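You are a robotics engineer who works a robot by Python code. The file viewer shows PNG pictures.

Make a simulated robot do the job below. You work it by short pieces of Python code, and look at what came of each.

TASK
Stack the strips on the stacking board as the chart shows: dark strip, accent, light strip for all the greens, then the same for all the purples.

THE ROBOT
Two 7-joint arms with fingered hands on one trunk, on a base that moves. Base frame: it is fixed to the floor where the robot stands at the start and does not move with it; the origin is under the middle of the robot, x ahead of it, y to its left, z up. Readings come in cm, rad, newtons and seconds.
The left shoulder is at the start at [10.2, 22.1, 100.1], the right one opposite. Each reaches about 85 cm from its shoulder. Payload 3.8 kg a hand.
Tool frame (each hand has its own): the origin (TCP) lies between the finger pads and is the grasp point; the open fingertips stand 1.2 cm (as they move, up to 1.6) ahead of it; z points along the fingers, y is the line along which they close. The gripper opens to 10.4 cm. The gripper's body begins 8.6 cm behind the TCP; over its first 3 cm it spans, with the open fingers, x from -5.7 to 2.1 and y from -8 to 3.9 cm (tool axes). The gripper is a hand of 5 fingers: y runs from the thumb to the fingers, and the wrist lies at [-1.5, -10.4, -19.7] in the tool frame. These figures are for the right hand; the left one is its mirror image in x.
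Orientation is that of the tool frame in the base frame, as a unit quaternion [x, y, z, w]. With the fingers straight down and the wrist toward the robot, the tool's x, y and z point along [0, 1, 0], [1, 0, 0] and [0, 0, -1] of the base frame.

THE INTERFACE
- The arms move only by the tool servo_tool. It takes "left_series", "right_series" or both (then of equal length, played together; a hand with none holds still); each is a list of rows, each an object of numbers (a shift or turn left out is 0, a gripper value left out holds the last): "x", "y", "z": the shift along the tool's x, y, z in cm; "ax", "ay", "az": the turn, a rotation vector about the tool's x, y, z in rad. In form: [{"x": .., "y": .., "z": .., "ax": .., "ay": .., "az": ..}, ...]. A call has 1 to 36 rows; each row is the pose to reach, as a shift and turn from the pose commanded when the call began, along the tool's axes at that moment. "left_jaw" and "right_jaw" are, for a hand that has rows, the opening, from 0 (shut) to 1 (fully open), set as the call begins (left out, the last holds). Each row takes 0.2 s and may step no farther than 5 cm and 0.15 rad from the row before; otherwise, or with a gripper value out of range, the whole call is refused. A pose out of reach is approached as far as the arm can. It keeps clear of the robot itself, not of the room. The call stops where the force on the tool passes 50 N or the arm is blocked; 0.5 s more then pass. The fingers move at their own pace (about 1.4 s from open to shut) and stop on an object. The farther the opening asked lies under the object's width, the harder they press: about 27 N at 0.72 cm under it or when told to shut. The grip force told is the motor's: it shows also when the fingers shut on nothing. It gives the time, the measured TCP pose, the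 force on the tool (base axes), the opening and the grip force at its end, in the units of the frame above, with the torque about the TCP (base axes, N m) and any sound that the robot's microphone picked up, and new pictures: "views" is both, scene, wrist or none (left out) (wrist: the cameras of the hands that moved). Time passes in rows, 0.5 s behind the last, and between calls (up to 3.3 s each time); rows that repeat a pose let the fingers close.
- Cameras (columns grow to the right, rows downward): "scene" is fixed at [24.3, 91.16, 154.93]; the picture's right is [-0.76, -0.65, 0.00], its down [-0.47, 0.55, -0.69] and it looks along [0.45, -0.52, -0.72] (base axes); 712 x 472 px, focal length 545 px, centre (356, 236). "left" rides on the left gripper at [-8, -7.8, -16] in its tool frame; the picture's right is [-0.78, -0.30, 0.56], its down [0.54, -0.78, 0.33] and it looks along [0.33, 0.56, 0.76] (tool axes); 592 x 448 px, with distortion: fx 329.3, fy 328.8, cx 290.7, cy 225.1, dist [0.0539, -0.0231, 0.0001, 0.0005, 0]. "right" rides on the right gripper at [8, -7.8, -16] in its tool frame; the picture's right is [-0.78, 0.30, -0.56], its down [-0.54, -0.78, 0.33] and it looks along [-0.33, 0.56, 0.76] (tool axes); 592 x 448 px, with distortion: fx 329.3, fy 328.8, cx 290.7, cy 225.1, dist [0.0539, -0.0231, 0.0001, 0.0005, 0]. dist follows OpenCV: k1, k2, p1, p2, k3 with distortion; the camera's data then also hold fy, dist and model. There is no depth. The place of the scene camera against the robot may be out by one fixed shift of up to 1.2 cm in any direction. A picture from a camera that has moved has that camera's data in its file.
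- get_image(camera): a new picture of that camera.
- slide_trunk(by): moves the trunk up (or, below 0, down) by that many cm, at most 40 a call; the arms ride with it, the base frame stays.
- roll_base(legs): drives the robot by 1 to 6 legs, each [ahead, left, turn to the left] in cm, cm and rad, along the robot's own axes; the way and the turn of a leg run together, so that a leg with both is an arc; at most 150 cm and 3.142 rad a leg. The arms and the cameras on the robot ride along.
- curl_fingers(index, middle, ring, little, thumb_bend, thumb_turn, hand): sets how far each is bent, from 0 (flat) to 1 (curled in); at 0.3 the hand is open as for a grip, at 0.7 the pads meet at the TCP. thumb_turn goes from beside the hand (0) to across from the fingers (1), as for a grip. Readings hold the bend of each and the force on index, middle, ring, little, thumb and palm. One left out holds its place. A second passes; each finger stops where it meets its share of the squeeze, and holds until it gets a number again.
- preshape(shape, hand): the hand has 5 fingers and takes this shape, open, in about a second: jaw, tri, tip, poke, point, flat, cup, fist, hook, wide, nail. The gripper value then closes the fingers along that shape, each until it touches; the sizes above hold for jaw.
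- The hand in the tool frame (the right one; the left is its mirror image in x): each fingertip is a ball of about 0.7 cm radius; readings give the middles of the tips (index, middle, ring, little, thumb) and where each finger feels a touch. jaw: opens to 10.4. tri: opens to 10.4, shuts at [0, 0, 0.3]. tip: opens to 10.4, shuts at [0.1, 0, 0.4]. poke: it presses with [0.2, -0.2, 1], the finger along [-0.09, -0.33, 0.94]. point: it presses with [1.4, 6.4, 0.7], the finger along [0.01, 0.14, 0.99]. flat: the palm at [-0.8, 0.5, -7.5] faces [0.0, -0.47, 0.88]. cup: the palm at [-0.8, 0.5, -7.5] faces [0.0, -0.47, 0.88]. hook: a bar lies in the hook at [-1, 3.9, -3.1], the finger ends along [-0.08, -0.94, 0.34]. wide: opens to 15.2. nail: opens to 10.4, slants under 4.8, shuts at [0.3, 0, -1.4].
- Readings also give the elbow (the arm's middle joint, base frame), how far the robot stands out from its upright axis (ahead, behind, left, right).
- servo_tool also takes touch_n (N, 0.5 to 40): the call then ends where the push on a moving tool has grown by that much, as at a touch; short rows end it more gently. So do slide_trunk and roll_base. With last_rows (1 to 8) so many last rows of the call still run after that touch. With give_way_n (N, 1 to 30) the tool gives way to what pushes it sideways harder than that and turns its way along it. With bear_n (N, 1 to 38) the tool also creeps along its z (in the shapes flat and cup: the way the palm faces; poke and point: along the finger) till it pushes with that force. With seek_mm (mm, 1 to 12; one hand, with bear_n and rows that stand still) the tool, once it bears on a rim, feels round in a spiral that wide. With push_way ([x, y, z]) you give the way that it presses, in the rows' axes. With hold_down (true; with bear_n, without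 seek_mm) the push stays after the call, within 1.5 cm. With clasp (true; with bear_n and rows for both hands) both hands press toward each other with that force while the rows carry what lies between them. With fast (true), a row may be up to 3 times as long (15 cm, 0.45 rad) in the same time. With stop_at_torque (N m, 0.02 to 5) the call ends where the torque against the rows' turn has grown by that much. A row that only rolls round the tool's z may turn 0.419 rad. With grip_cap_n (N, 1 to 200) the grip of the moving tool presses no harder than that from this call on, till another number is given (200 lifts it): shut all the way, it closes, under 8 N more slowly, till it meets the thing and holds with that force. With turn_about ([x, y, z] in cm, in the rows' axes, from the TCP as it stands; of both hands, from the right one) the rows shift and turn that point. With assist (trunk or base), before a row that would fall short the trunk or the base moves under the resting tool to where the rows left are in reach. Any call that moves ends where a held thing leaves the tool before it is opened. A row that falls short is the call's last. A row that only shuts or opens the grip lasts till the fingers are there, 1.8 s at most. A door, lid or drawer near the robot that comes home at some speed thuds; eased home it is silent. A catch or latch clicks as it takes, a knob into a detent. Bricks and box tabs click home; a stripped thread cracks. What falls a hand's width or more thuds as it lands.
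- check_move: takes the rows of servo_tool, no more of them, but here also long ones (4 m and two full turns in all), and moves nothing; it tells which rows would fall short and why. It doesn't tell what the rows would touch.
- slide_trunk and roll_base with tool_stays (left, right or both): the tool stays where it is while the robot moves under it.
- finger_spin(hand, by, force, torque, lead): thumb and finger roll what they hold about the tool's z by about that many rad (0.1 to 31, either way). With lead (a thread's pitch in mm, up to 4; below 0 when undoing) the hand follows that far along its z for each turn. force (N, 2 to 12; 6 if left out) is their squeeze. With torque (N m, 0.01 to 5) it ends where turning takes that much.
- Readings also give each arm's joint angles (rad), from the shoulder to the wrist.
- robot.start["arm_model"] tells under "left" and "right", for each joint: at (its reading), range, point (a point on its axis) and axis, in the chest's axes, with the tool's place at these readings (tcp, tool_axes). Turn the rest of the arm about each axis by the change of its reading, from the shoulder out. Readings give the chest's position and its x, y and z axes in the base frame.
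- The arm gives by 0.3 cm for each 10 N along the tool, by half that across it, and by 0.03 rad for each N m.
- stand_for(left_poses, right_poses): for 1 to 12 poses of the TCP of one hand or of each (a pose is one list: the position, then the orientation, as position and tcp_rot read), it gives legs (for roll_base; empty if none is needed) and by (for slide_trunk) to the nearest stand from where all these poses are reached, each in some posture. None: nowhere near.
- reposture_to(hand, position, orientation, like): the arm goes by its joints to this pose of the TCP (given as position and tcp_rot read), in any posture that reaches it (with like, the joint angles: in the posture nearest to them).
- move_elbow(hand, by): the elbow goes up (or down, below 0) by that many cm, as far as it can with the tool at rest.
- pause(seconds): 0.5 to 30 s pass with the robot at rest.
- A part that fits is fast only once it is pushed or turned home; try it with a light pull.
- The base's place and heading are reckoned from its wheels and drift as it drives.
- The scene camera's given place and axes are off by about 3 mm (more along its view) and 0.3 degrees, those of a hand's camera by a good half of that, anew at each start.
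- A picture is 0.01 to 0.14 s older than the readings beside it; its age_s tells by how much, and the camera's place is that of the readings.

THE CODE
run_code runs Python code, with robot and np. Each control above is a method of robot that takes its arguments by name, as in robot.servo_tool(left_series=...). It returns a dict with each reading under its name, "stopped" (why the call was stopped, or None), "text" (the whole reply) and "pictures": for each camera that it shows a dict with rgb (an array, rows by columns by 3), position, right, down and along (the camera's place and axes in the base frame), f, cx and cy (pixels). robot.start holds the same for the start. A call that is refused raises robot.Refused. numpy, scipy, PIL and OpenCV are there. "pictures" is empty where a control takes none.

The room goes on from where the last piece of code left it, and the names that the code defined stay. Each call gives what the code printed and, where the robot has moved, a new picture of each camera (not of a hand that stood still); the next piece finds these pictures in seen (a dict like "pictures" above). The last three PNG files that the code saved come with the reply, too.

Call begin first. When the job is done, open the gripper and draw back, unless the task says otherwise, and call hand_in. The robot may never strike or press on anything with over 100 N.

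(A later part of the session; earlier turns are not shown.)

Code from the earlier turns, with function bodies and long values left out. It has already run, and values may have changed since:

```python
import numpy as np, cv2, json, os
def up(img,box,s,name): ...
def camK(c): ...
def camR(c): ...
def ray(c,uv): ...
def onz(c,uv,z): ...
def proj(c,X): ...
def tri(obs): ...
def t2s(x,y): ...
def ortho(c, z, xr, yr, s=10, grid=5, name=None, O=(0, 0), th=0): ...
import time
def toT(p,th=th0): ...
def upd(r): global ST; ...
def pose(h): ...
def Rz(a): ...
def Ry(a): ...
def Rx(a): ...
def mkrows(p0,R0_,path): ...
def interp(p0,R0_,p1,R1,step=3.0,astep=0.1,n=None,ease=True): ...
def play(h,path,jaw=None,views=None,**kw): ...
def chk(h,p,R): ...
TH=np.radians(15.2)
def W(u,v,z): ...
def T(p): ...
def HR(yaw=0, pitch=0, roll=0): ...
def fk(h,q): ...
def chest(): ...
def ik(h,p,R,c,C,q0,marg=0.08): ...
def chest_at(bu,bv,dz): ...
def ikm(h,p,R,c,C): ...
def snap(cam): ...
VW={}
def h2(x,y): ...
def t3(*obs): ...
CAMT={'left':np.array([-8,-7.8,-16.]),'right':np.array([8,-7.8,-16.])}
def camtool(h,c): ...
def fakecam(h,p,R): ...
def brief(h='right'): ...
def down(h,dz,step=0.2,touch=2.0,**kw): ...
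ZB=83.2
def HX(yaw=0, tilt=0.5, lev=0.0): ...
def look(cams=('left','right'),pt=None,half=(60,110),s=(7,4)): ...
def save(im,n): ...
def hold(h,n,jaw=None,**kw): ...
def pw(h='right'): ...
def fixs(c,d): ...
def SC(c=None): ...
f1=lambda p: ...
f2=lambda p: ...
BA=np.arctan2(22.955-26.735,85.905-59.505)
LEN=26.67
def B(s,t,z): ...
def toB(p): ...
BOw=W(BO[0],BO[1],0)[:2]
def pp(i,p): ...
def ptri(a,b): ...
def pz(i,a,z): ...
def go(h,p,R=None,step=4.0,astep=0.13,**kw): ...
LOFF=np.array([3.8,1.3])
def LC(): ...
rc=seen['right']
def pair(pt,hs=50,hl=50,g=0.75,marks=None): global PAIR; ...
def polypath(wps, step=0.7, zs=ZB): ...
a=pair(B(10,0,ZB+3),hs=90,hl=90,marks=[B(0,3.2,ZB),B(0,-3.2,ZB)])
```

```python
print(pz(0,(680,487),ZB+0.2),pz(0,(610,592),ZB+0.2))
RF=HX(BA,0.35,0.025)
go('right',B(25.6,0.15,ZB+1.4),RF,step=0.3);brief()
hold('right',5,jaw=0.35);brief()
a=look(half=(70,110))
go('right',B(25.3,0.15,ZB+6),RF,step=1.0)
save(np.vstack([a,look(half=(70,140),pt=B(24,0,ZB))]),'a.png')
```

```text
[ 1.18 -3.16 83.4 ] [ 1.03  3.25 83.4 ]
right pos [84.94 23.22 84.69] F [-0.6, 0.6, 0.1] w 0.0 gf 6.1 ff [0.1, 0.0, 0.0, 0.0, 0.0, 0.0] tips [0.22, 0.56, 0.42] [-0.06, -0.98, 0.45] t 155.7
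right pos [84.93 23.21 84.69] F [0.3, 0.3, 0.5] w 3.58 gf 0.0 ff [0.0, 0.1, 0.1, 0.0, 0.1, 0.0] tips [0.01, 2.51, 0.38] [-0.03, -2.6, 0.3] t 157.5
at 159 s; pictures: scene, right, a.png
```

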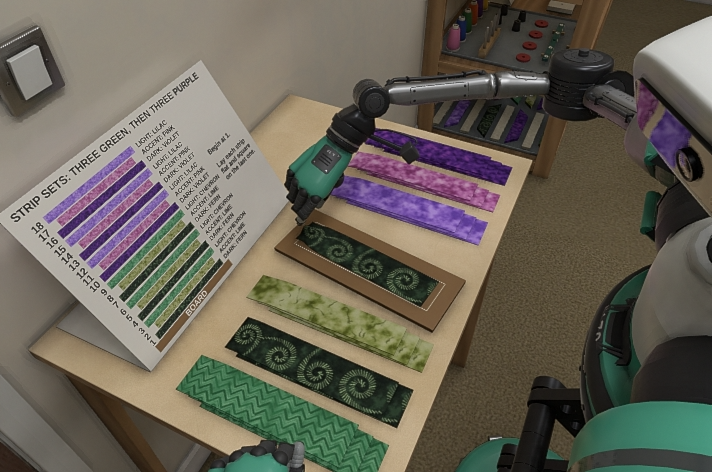

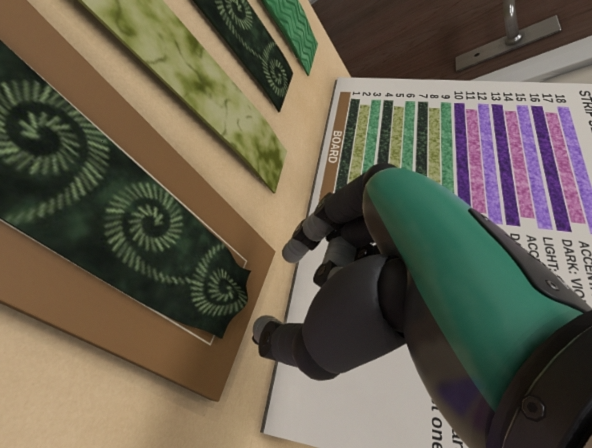

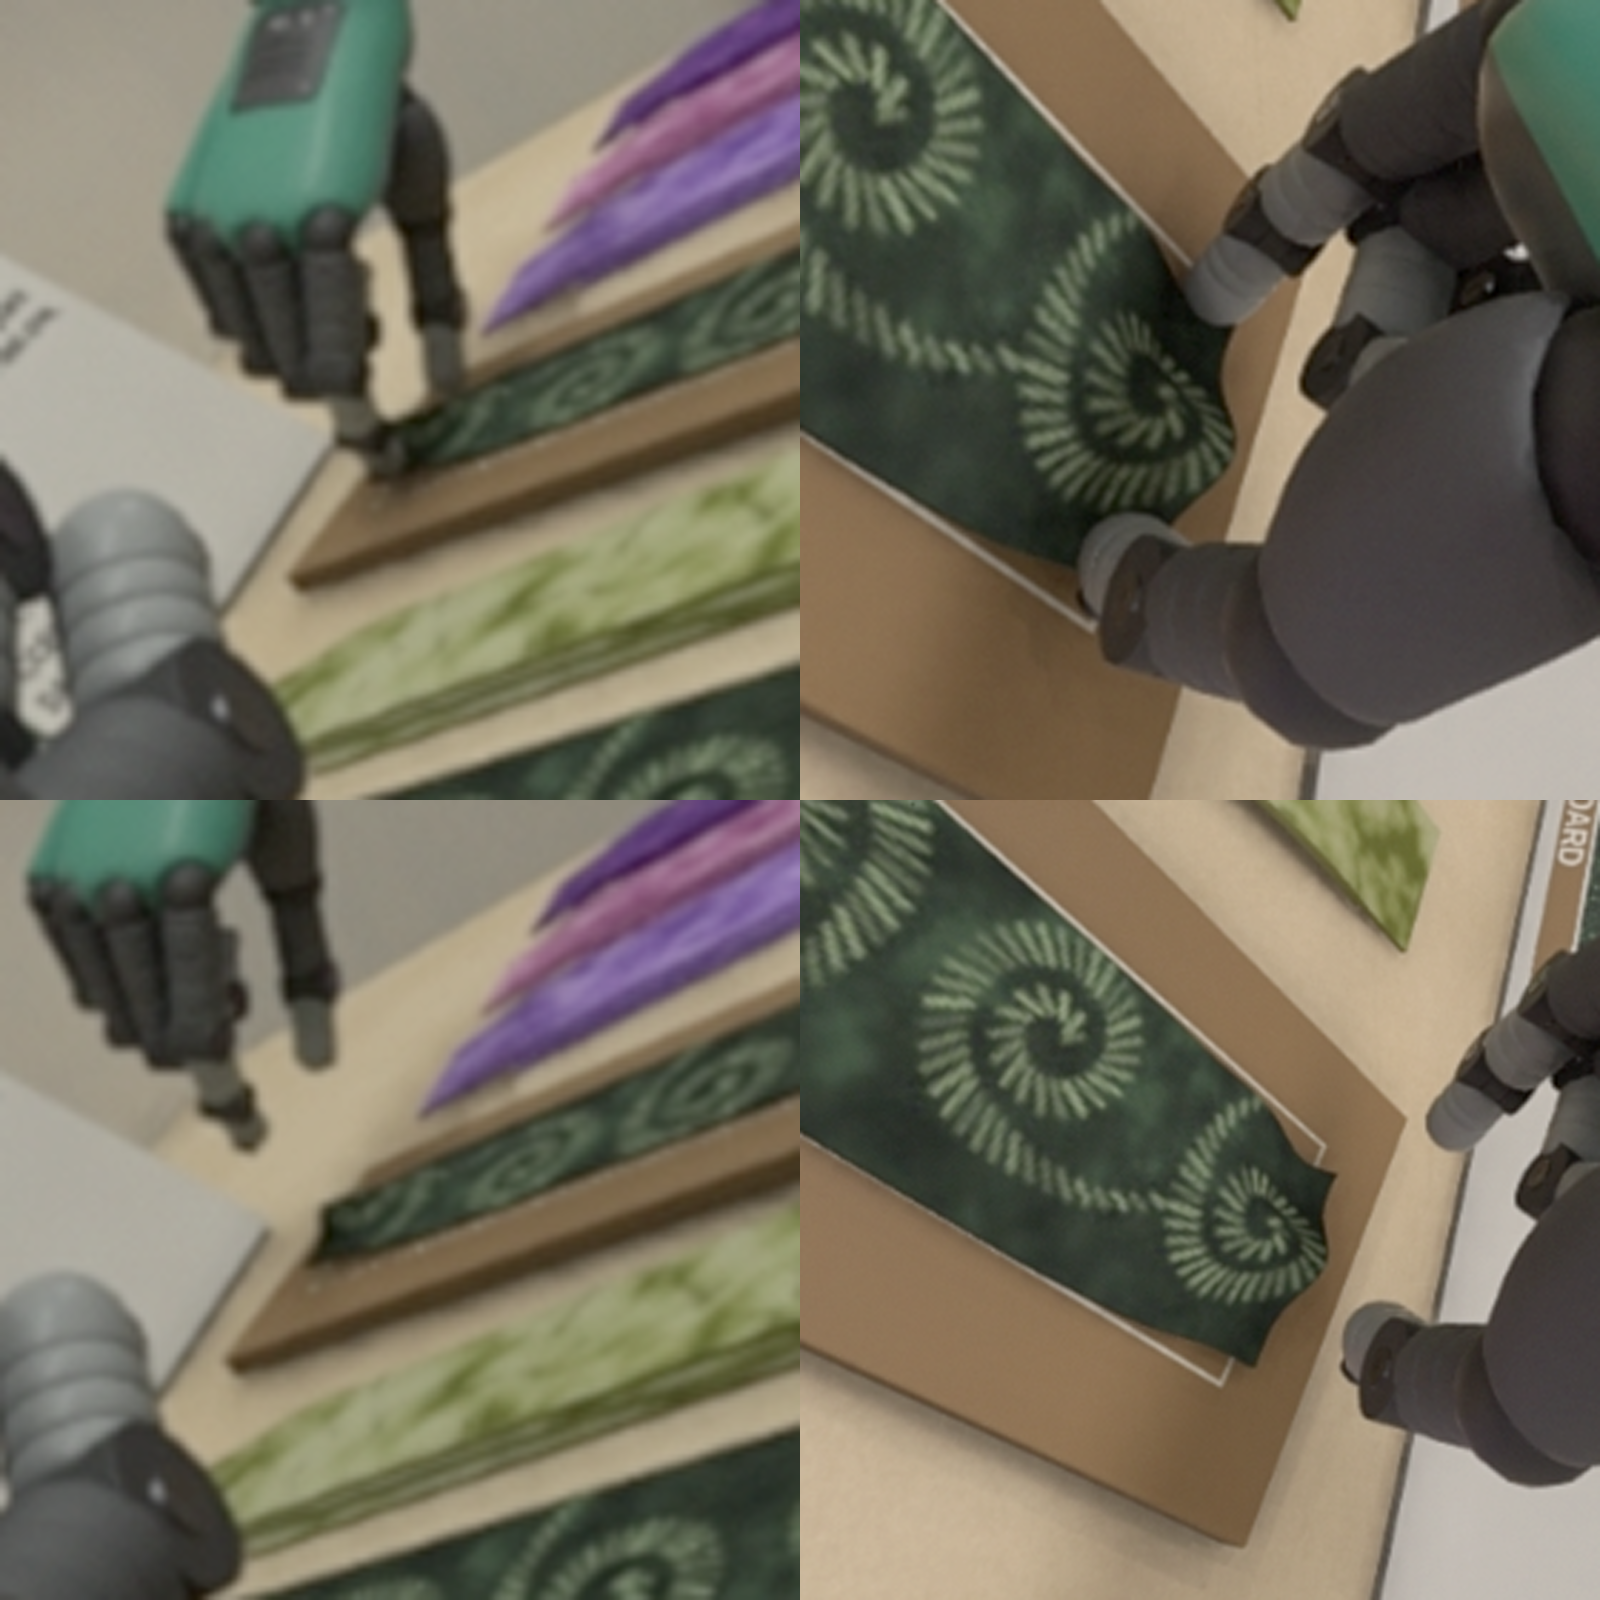

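```python
def topview(z,name=None,h=17,s=24,cam=None):
    return ortho(cam,z,(-4,31),(-8,8),s,grid=0,O=BOw,th=TH+BA)
def deco(im,s=24,w=6.35):
    im=(255*(im/255.)**0.75).astype(np.uint8)
    for ss in (0,LEN):
        for t_ in (-3.24,3.24):
            cv2.drawMarker(im,(int((8-t_)*s),int((31-ss)*s)),(255,0,0),cv2.MARKER_CROSS,14,1)
    for ss in range(-2,31,2):
        cv2.line(im,(0,int((31-ss)*s)),(8,int((31-ss)*s)),(255,255,0),1);cv2.putText(im,str(ss),(10,int((31-ss)*s)+4),0,0.4,(255,255,0),1)
    return im
upd(robot.pause(seconds=3))
a=look(half=(70,140),pt=B(24,0,ZB))
# view pose: camera straight over the centre line
RV=HX(BA,0.0,0.0)
for s_c in (8,12,16):
    p=B(s_c,0,ZB+33)-RV@CAMT['right'];print(toB(p),proj(fakecam('right',p,RV),[B(0,3.2,ZB),B(0,-3.2,ZB),B(LEN,3.2,ZB),B(LEN,-3.2,ZB)]).round(0).tolist())
RV=HR(BA,0)
for s_c in (0,4,8):
    p=B(s_c,0,ZB+33)-RV@CAMT['right'];print(toB(p),proj(fakecam('right',p,RV),[B(0,3.2,ZB),B(0,-3.2,ZB),B(LEN,3.2,ZB),B(LEN,-3.2,ZB)]).round(0).tolist())
RV=HR(BA+0.5,-0.2)
for s_c in (4,8,12):
    p=B(s_c,0,ZB+33)-RV@CAMT['right'];print(toB(p),proj(fakecam('right',p,RV),[B(0,3.2,ZB),B(0,-3.2,ZB),B(LEN,3.2,ZB),B(LEN,-3.2,ZB)]).round(0).tolist())
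save(a,'a.png')
```

```text
[ 16.    7.8 100.2] [[-38.0, 285.0], [-123.0, 376.0], [263.0, 411.0], [237.0, 492.0]]
[ 20.    7.8 100.2] [[-103.0, 257.0], [-194.0, 346.0], [229.0, 396.0], [198.0, 479.0]]
[ 24.    7.8 100.2] [[-170.0, 226.0], [-251.0, 311.0], [192.0, 381.0], [154.0, 465.0]]
[  7.8  -8.  100.2] [[-1.0, 356.0], [88.0, 389.0], [181.0, 128.0], [227.0, 161.0]]
[ 11.8  -8.  100.2] [[-49.0, 418.0], [51.0, 449.0], [163.0, 150.0], [213.0, 183.0]]
[ 15.8  -8.  100.2] [[-102.0, 489.0], [9.0, 519.0], [144.0, 175.0], [198.0, 209.0]]
[11.75 -4.88 98.97] [[25.0, 288.0], [72.0, 356.0], [281.0, 160.0], [307.0, 207.0]]
[15.75 -4.88 98.97] [[-40.0, 320.0], [13.0, 394.0], [255.0, 173.0], [283.0, 222.0]]
[19.75 -4.88 98.97] [[-113.0, 358.0], [-55.0, 437.0], [226.0, 188.0], [256.0, 239.0]]
at 162 s; pictures: scene, a.png
```

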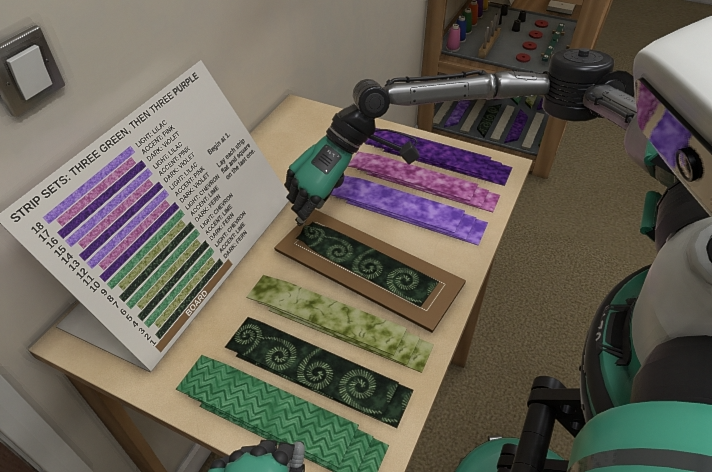

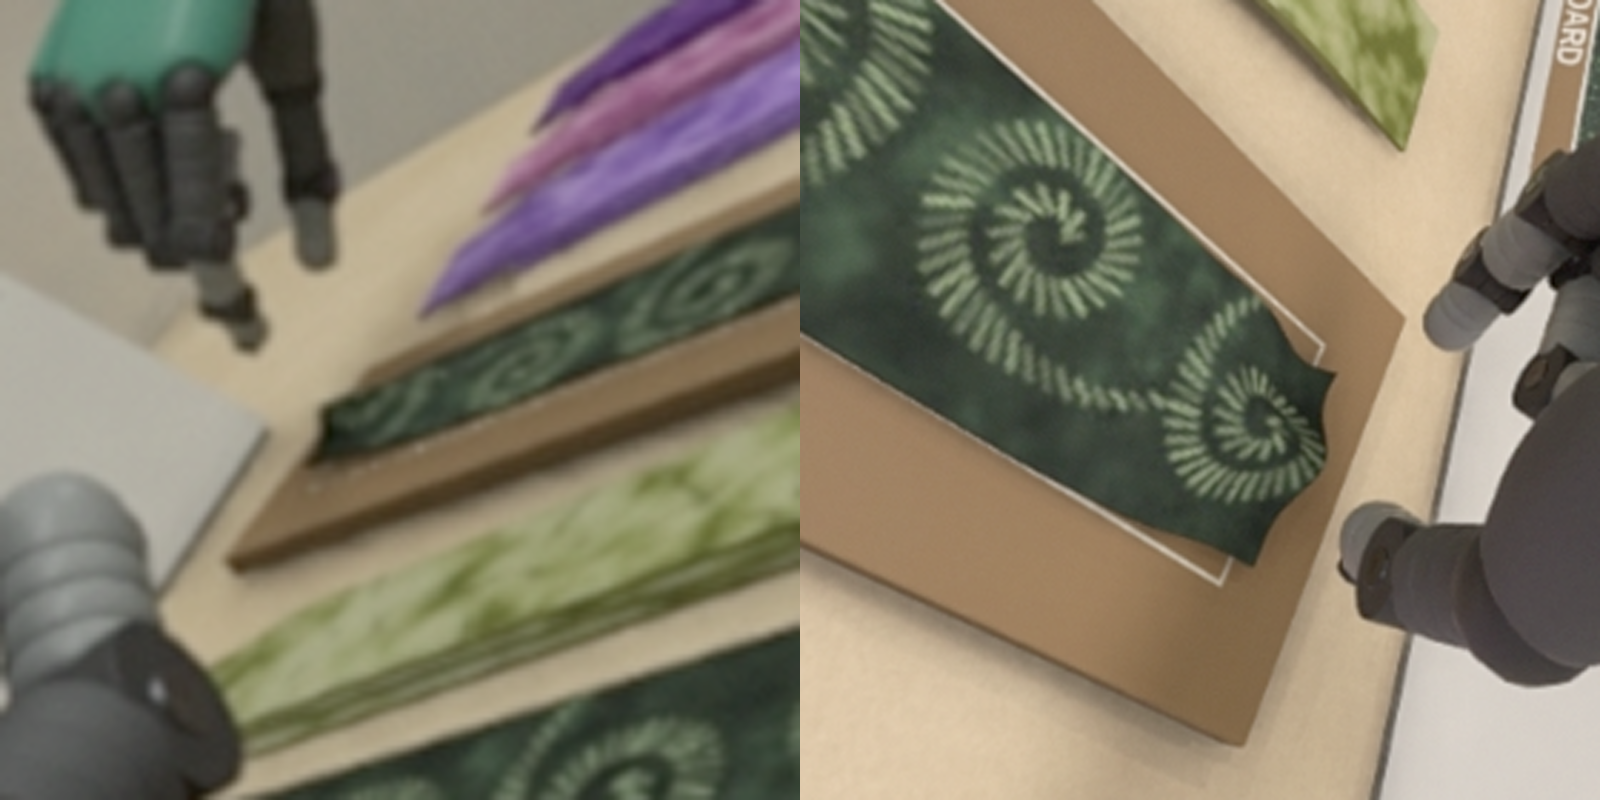

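```python
go('right',B(26.2,0.1,ZB+3.2),RF,jaw=0.04);hold('right',3);brief()
r=down('right',2.3,0.15,1.2);brief()
a=look(half=(70,110))
go('right',B(25.3,0.15,ZB+6),RF,step=1.0)
save(np.vstack([a,look(half=(70,140),pt=B(24,0,ZB))]),'a.png')
```

```text
right pos [85.38 23.27 86.41] F [1.1, -0.3, 0.5] w 0.7 gf 0.0 ff [0.1, 0.0, 0.0, 0.0, 0.0, 0.1] tips [0.09, 0.88, 0.47] [0.0, -1.1, 0.3] t 163.9
STOPPED: stopped in row 16 (right hand): the force on the tool changed by as much as was asked; the commanded pose now lies on the row's line, as far along as the tool got
right pos [85.37 23.3  84.42] F [-0.3, 0.3, -0.3] w 0.54 gf 1.7 ff [0.1, 0.0, 0.0, 0.0, 0.0, 0.0] tips [0.19, 0.61, 0.32] [-0.07, -0.7, 0.17] t 167.8
at 170 s; pictures: scene, right, a.png
```

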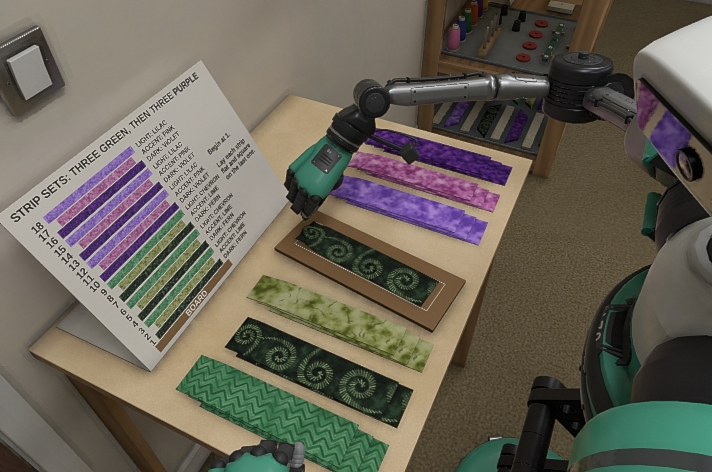

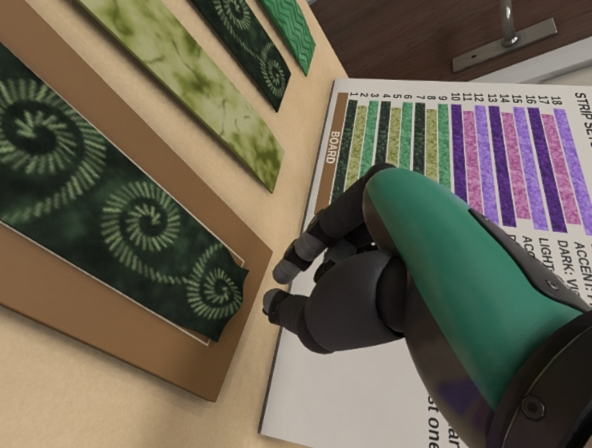

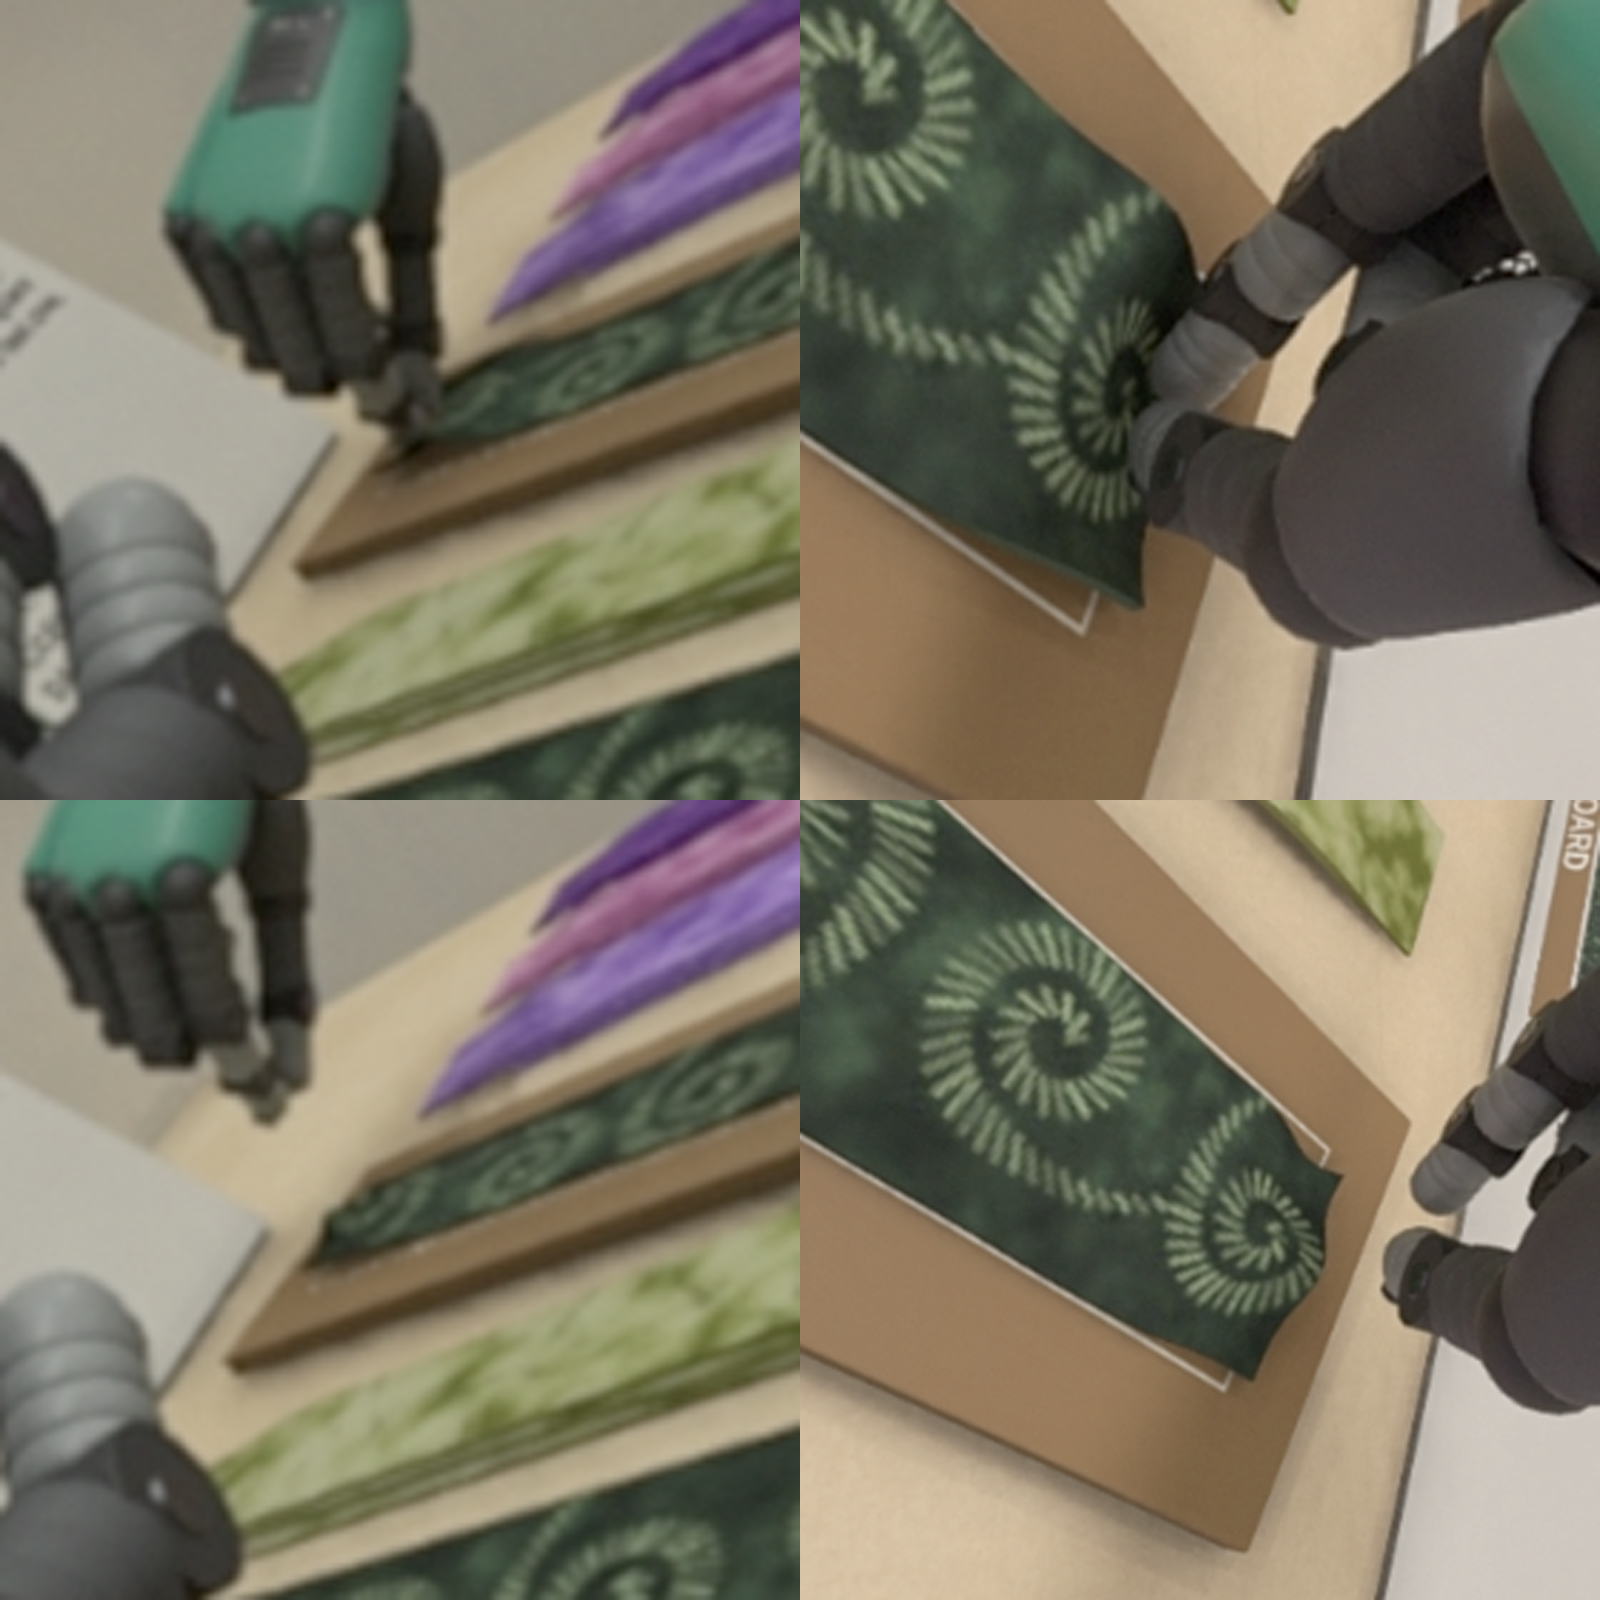

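```python
go('right',B(26.2,0.1,ZB+3.0),RF,jaw=0.17);hold('right',3);brief()
r=down('right',2.1,0.15,1.2);brief()
a=look(half=(70,110))
r=hold('right',6,jaw=0.42,bear_n=1.5,push_way=pw());brief()
b=look(half=(70,110))
go('right',B(25.3,0.15,ZB+6),RF,step=1.0)
c_=look(half=(70,140),pt=B(24,0,ZB))
save(np.vstack([np.hstack([a[:,800:],b[:,800:]]),c_]),'a.png')
```

```text
right pos [85.3  23.01 86.13] F [-0.3, -0.5, 0.0] w 1.64 gf 0.1 ff [0.1, 0.0, 0.0, 0.0, 0.0, 0.0] tips [0.02, 1.52, 0.43] [0.02, -1.55, 0.26] t 171.5
STOPPED: stopped in row 14 (right hand): the force on the tool changed by as much as was asked; the commanded pose now lies on the row's line, as far along as the tool got
right pos [85.41 23.19 84.56] F [0.0, -1.2, 1.2] w 1.74 gf 0.0 ff [0.0, 0.1, 0.1, 0.1, 0.1, 0.1] tips [0.02, 1.52, 0.43] [0.05, -1.73, 0.27] t 174.9
right pos [85.44 23.14 84.56] F [-0.4, -0.8, 1.7] w 4.42 gf 0.0 ff [0.0, 0.0, 0.0, 0.1, 0.0, 0.0] tips [-0.08, 2.96, 0.45] [-0.03, -2.86, 0.4] t 176.8
at 179 s; pictures: scene, right, a.png
```

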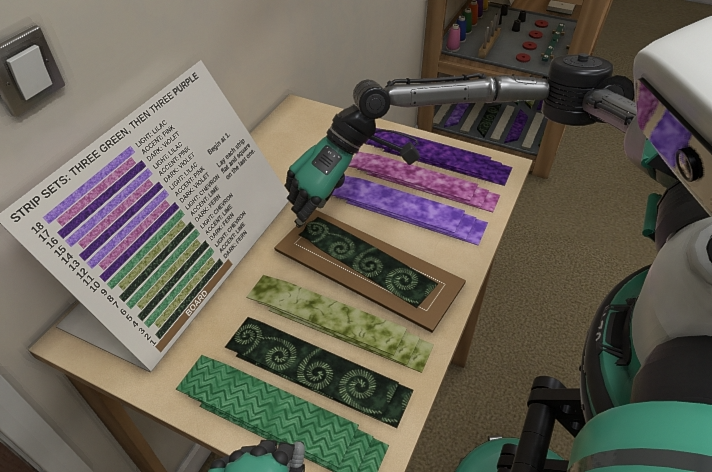

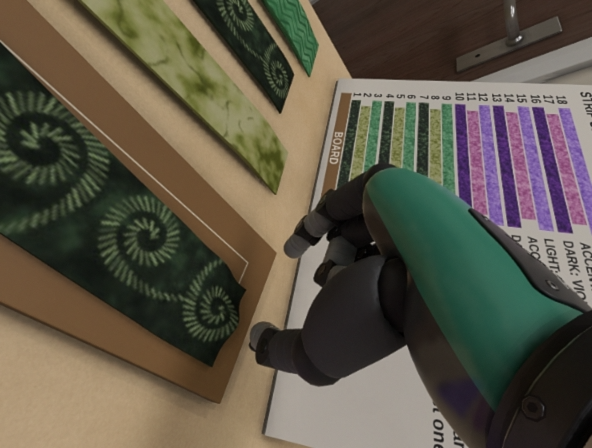

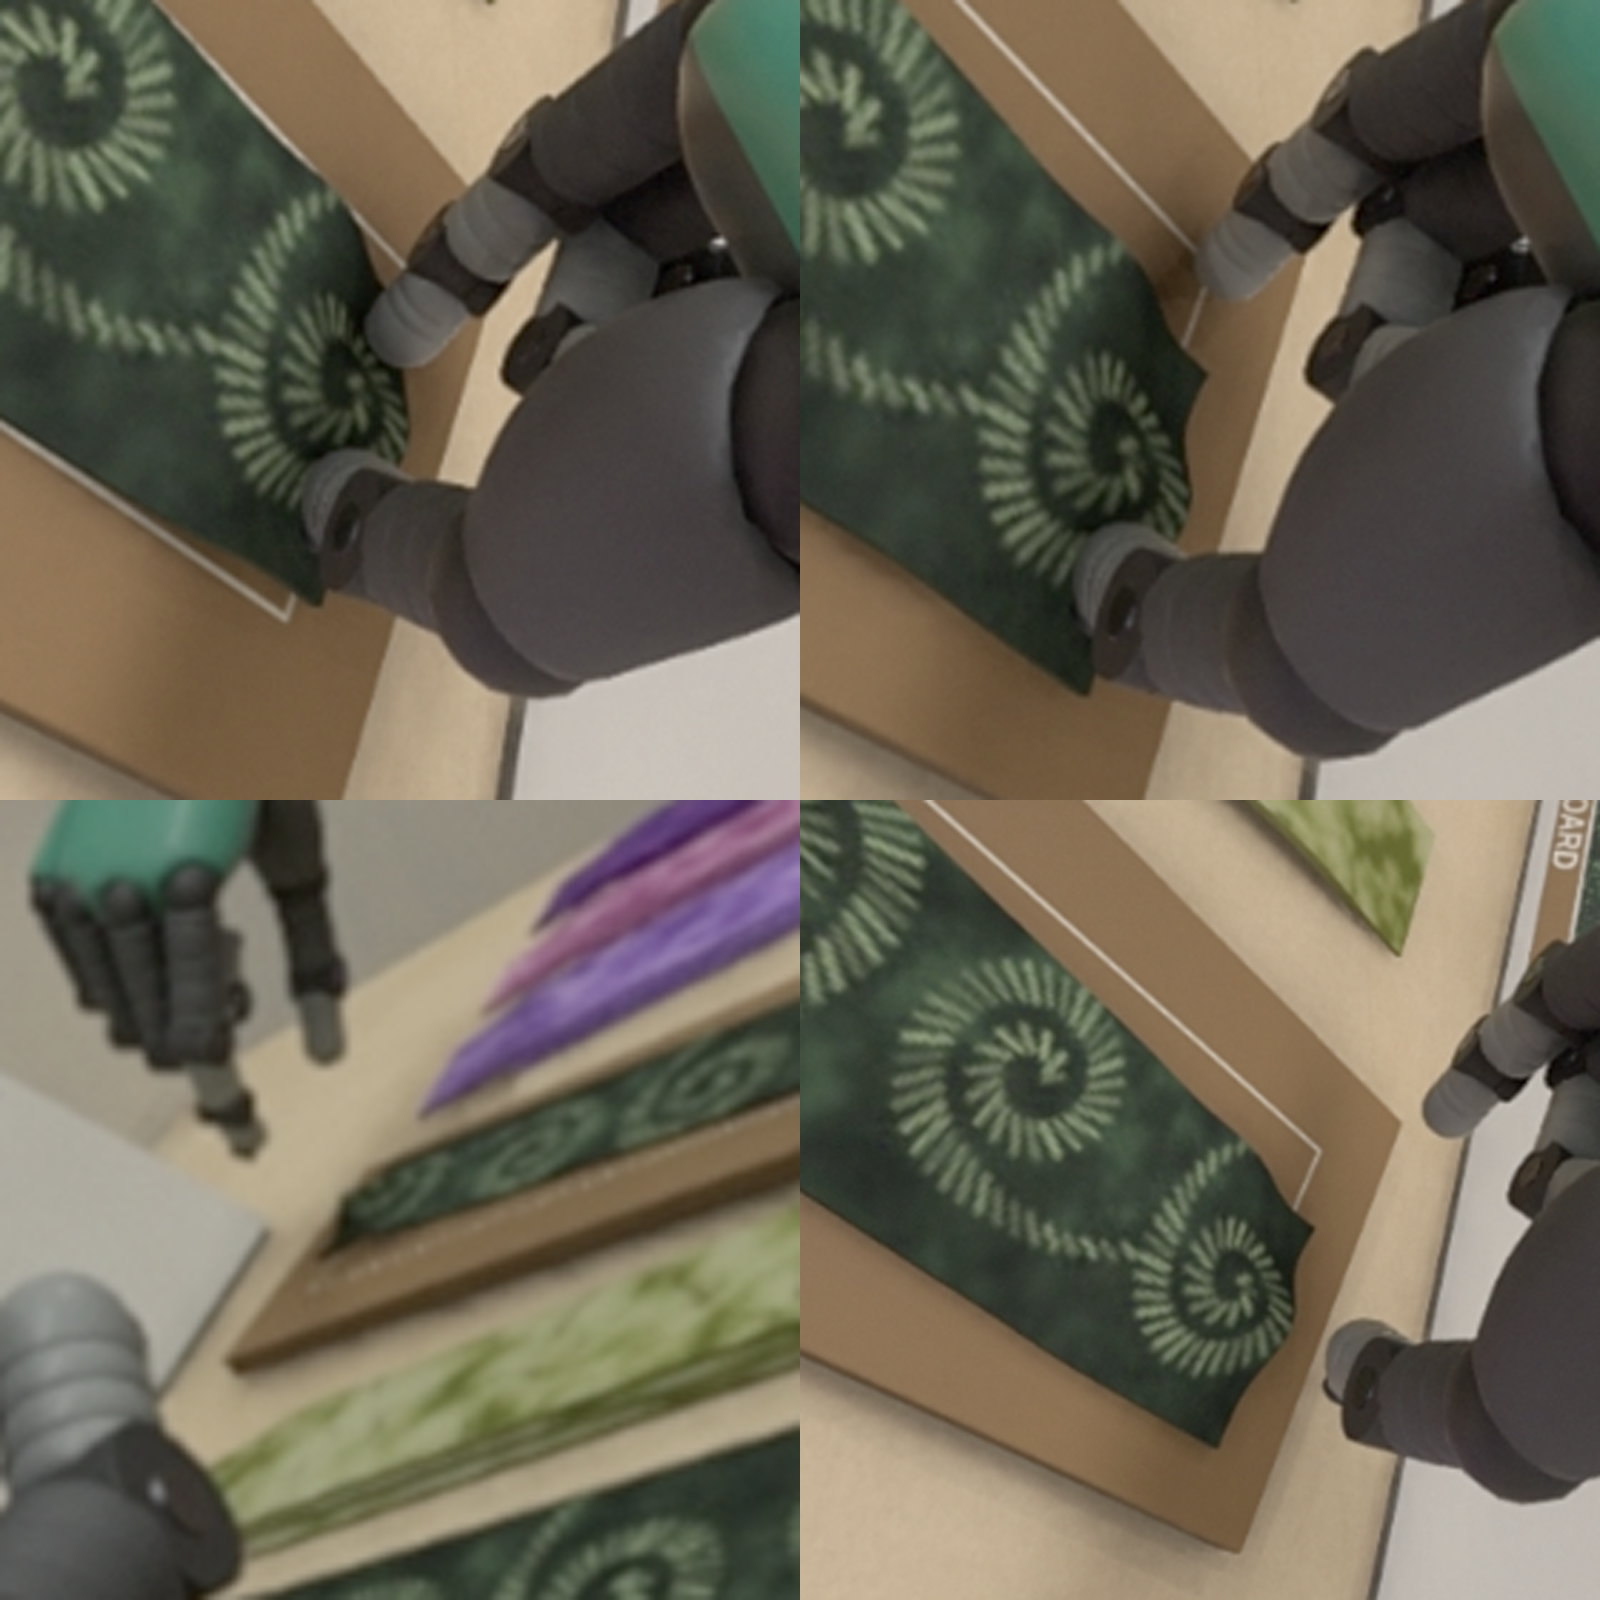

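```python
a=look(half=(70,100),pt=B(25,-1,ZB))
t=time.time();upd(robot.pause(seconds=25));print(time.time()-t)
b=look(half=(70,100),pt=B(25,-1,ZB))
save(np.hstack([a[:,800:],b[:,800:]]),'a.png')
RV=HR(BA+0.5,-0.2)
def viewpose(zs,s_c=3,hh=33): return B(s_c,0,zs+hh)-RV@CAMT['right']
go('right',B(18,0,ZB+14),RF)
go('right',viewpose(ZB),RV);upd(robot.pause(seconds=0.5))
c=snap('right');save(deco(topview(ZB+0.2,cam=c)),'b.png')
```

```text
34.33208703994751
at 209 s; pictures: scene, right, a.png, b.png
```

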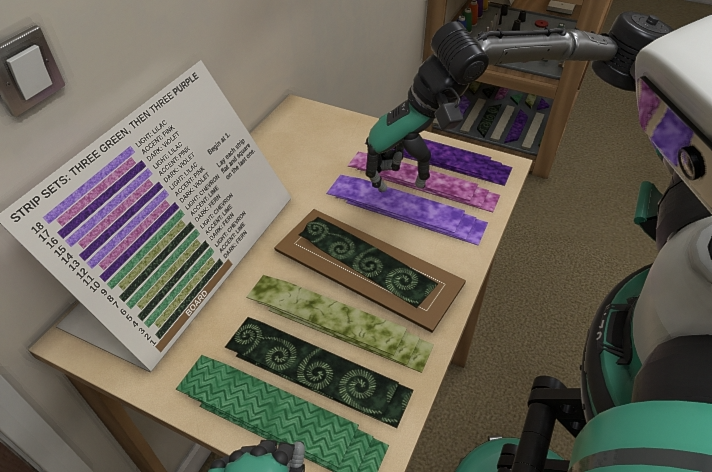

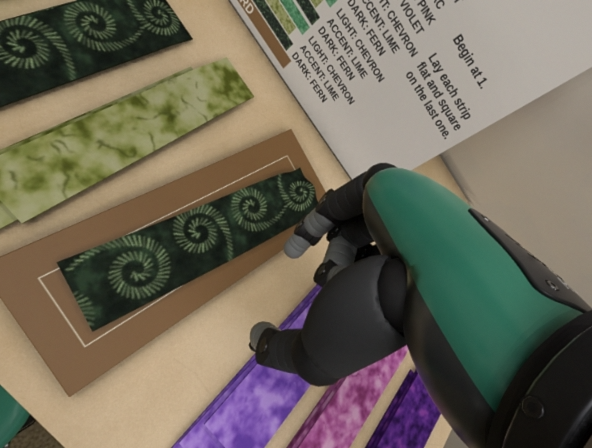

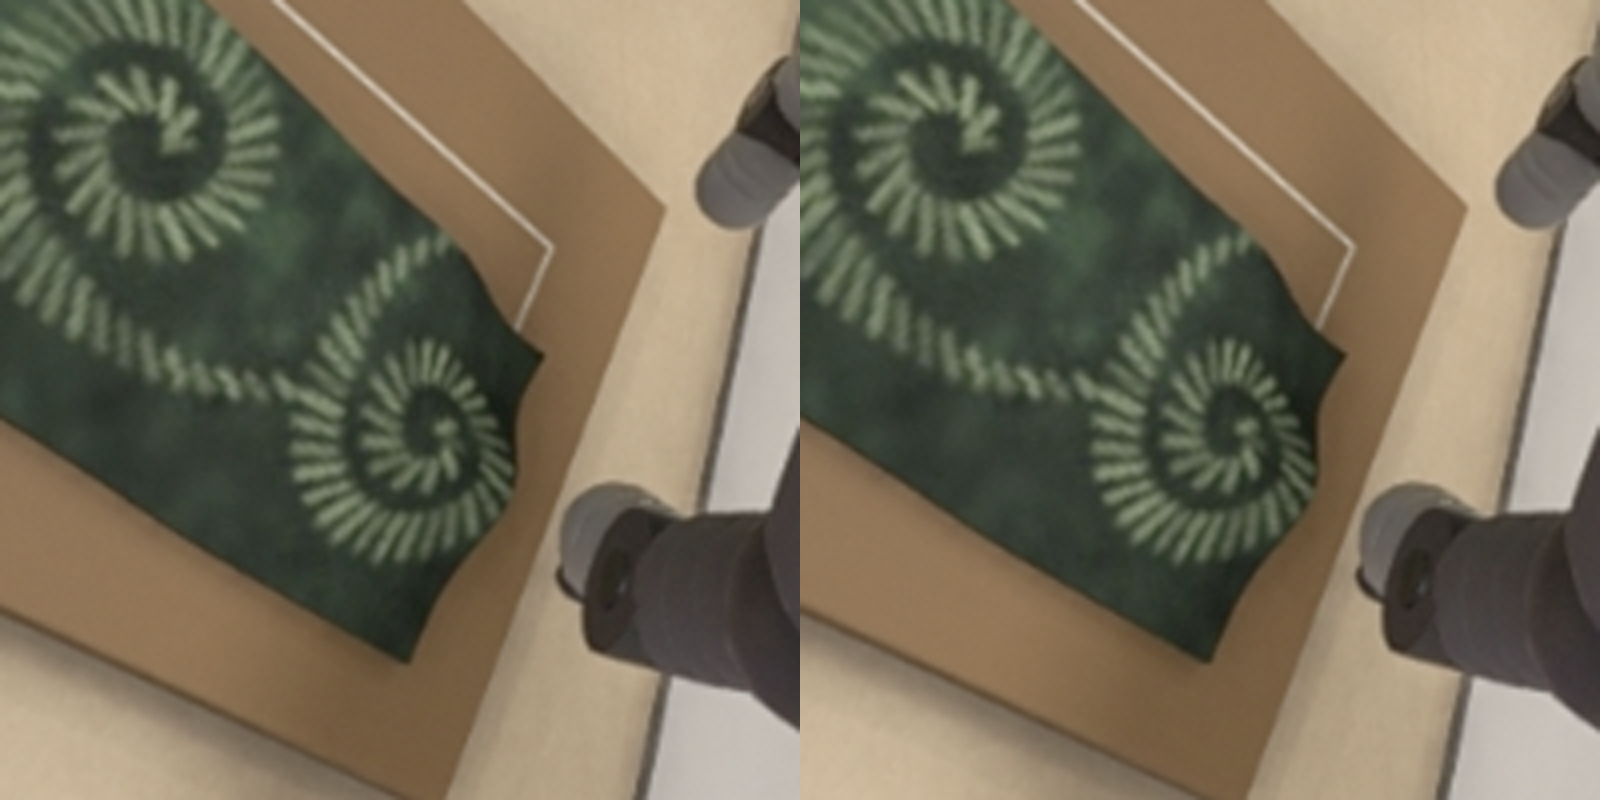

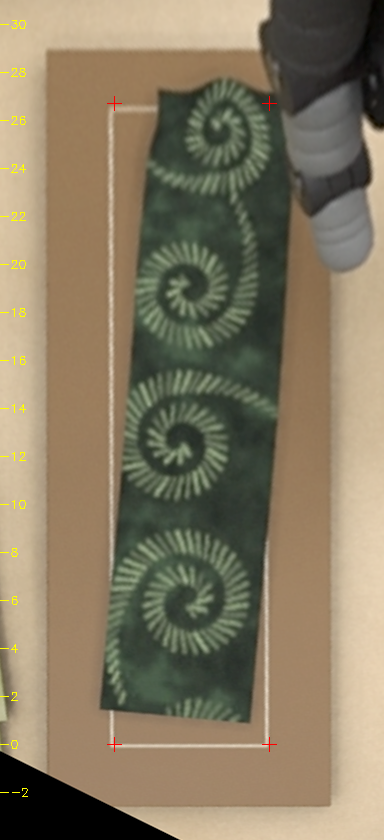

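```python
def view(zs,s_c=3,hh=33,jaw=0.1,name='b.png',extra=None):
    go('right',viewpose(zs,s_c,hh),RV,jaw=jaw);upd(robot.pause(seconds=0.5))
    c=snap('right');VW['top']=c;im=deco(topview(zs,cam=c));
    if name: save(im,name)
    return im
Ra=HR(BA-np.radians(4))
go('right',B(14.2,-0.5,ZB+5),Ra,jaw=0.95);go('right',B(14.2,-0.5,ZB+2.2),Ra);brief()
r=down('right',1.6,0.1,2.0);brief()
hold('right',3,bear_n=2.5);brief()
p0,R0_=pose('right')
p1=p0+(B(13.25,0,0)-B(14.2,-0.5,0))
play('right',interp(p0,R0_,p1,Rz(np.radians(4))@R0_,n=8),bear_n=2.5);brief()
a=pair(B(13,0,ZB+1),hs=100,hl=100)
go('right',pose('right')[0]+[0,0,5],step=1.5)
view(ZB+0.2);save(a,'a.png')
```

```text
right pos [73.57 24.16 85.56] F [-0.2, 0.1, -0.1] w 9.55 gf 0.0 ff [0.0, 0.0, 0.0, 0.0, 0.1, 0.0] tips [-0.04, 5.56, 0.32] [-0.01, -5.76, 0.13] t 211.5
STOPPED: stopped in row 16 (right hand): the force on the tool changed by as much as was asked; the commanded pose now lies on the row's line, as far along as the tool got
right pos [73.54 24.17 84.32] F [0.5, -0.5, 1.2] w 9.48 gf 0.1 ff [0.0, 0.0, 0.1, 0.0, 0.1, 0.0] tips [-0.04, 5.56, 0.32] [-0.01, -5.76, 0.13] t 215.3
right pos [73.53 24.17 84.31] F [0.0, -0.1, 2.5] w 9.34 gf 0.0 ff [0.0, 0.1, 0.0, 0.0, 0.1, 0.0] tips [-0.04, 5.56, 0.32] [-0.07, -5.52, 0.17] t 216.2
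right pos [72.55 24.86 84.33] F [0.6, -0.9, 1.1] w 8.81 gf 0.0 ff [0.1, 0.0, 0.0, 0.1, 0.0, 0.0] tips [0.15, 5.6, 0.34] [0.14, -5.36, 0.4] t 218.3
at 223 s; pictures: scene, right, b.png, a.png
```

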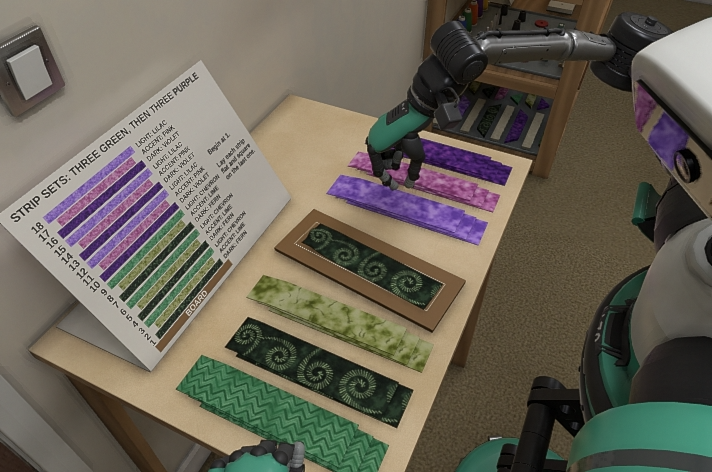

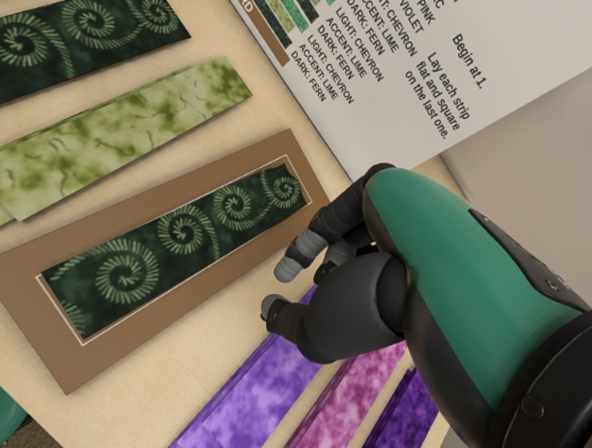

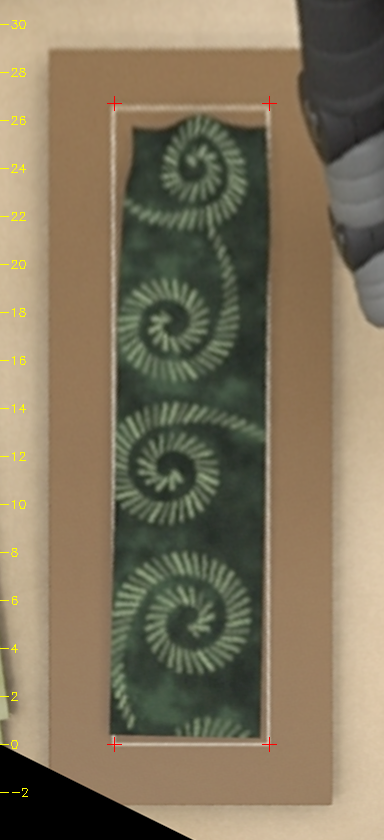

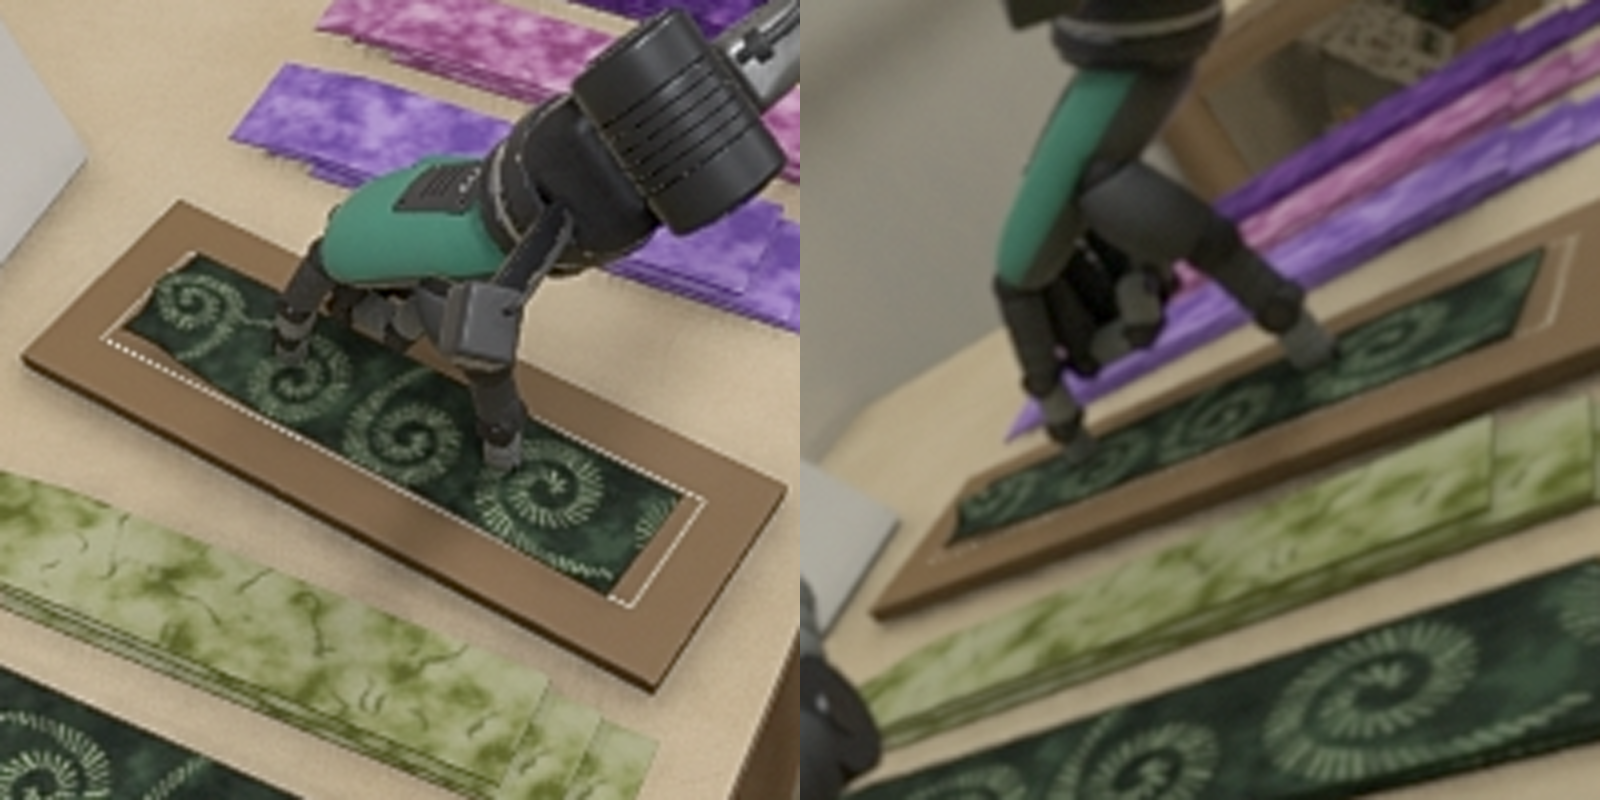

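```python
a=pair(B(13,0,ZB+1),hs=100,hl=100);save(a,'a.png')
save(deco(topview(ZB+0.2,cam=PAIR[0][0])),'b.png')
```

```text
at 223 s; pictures: a.png, b.png
```

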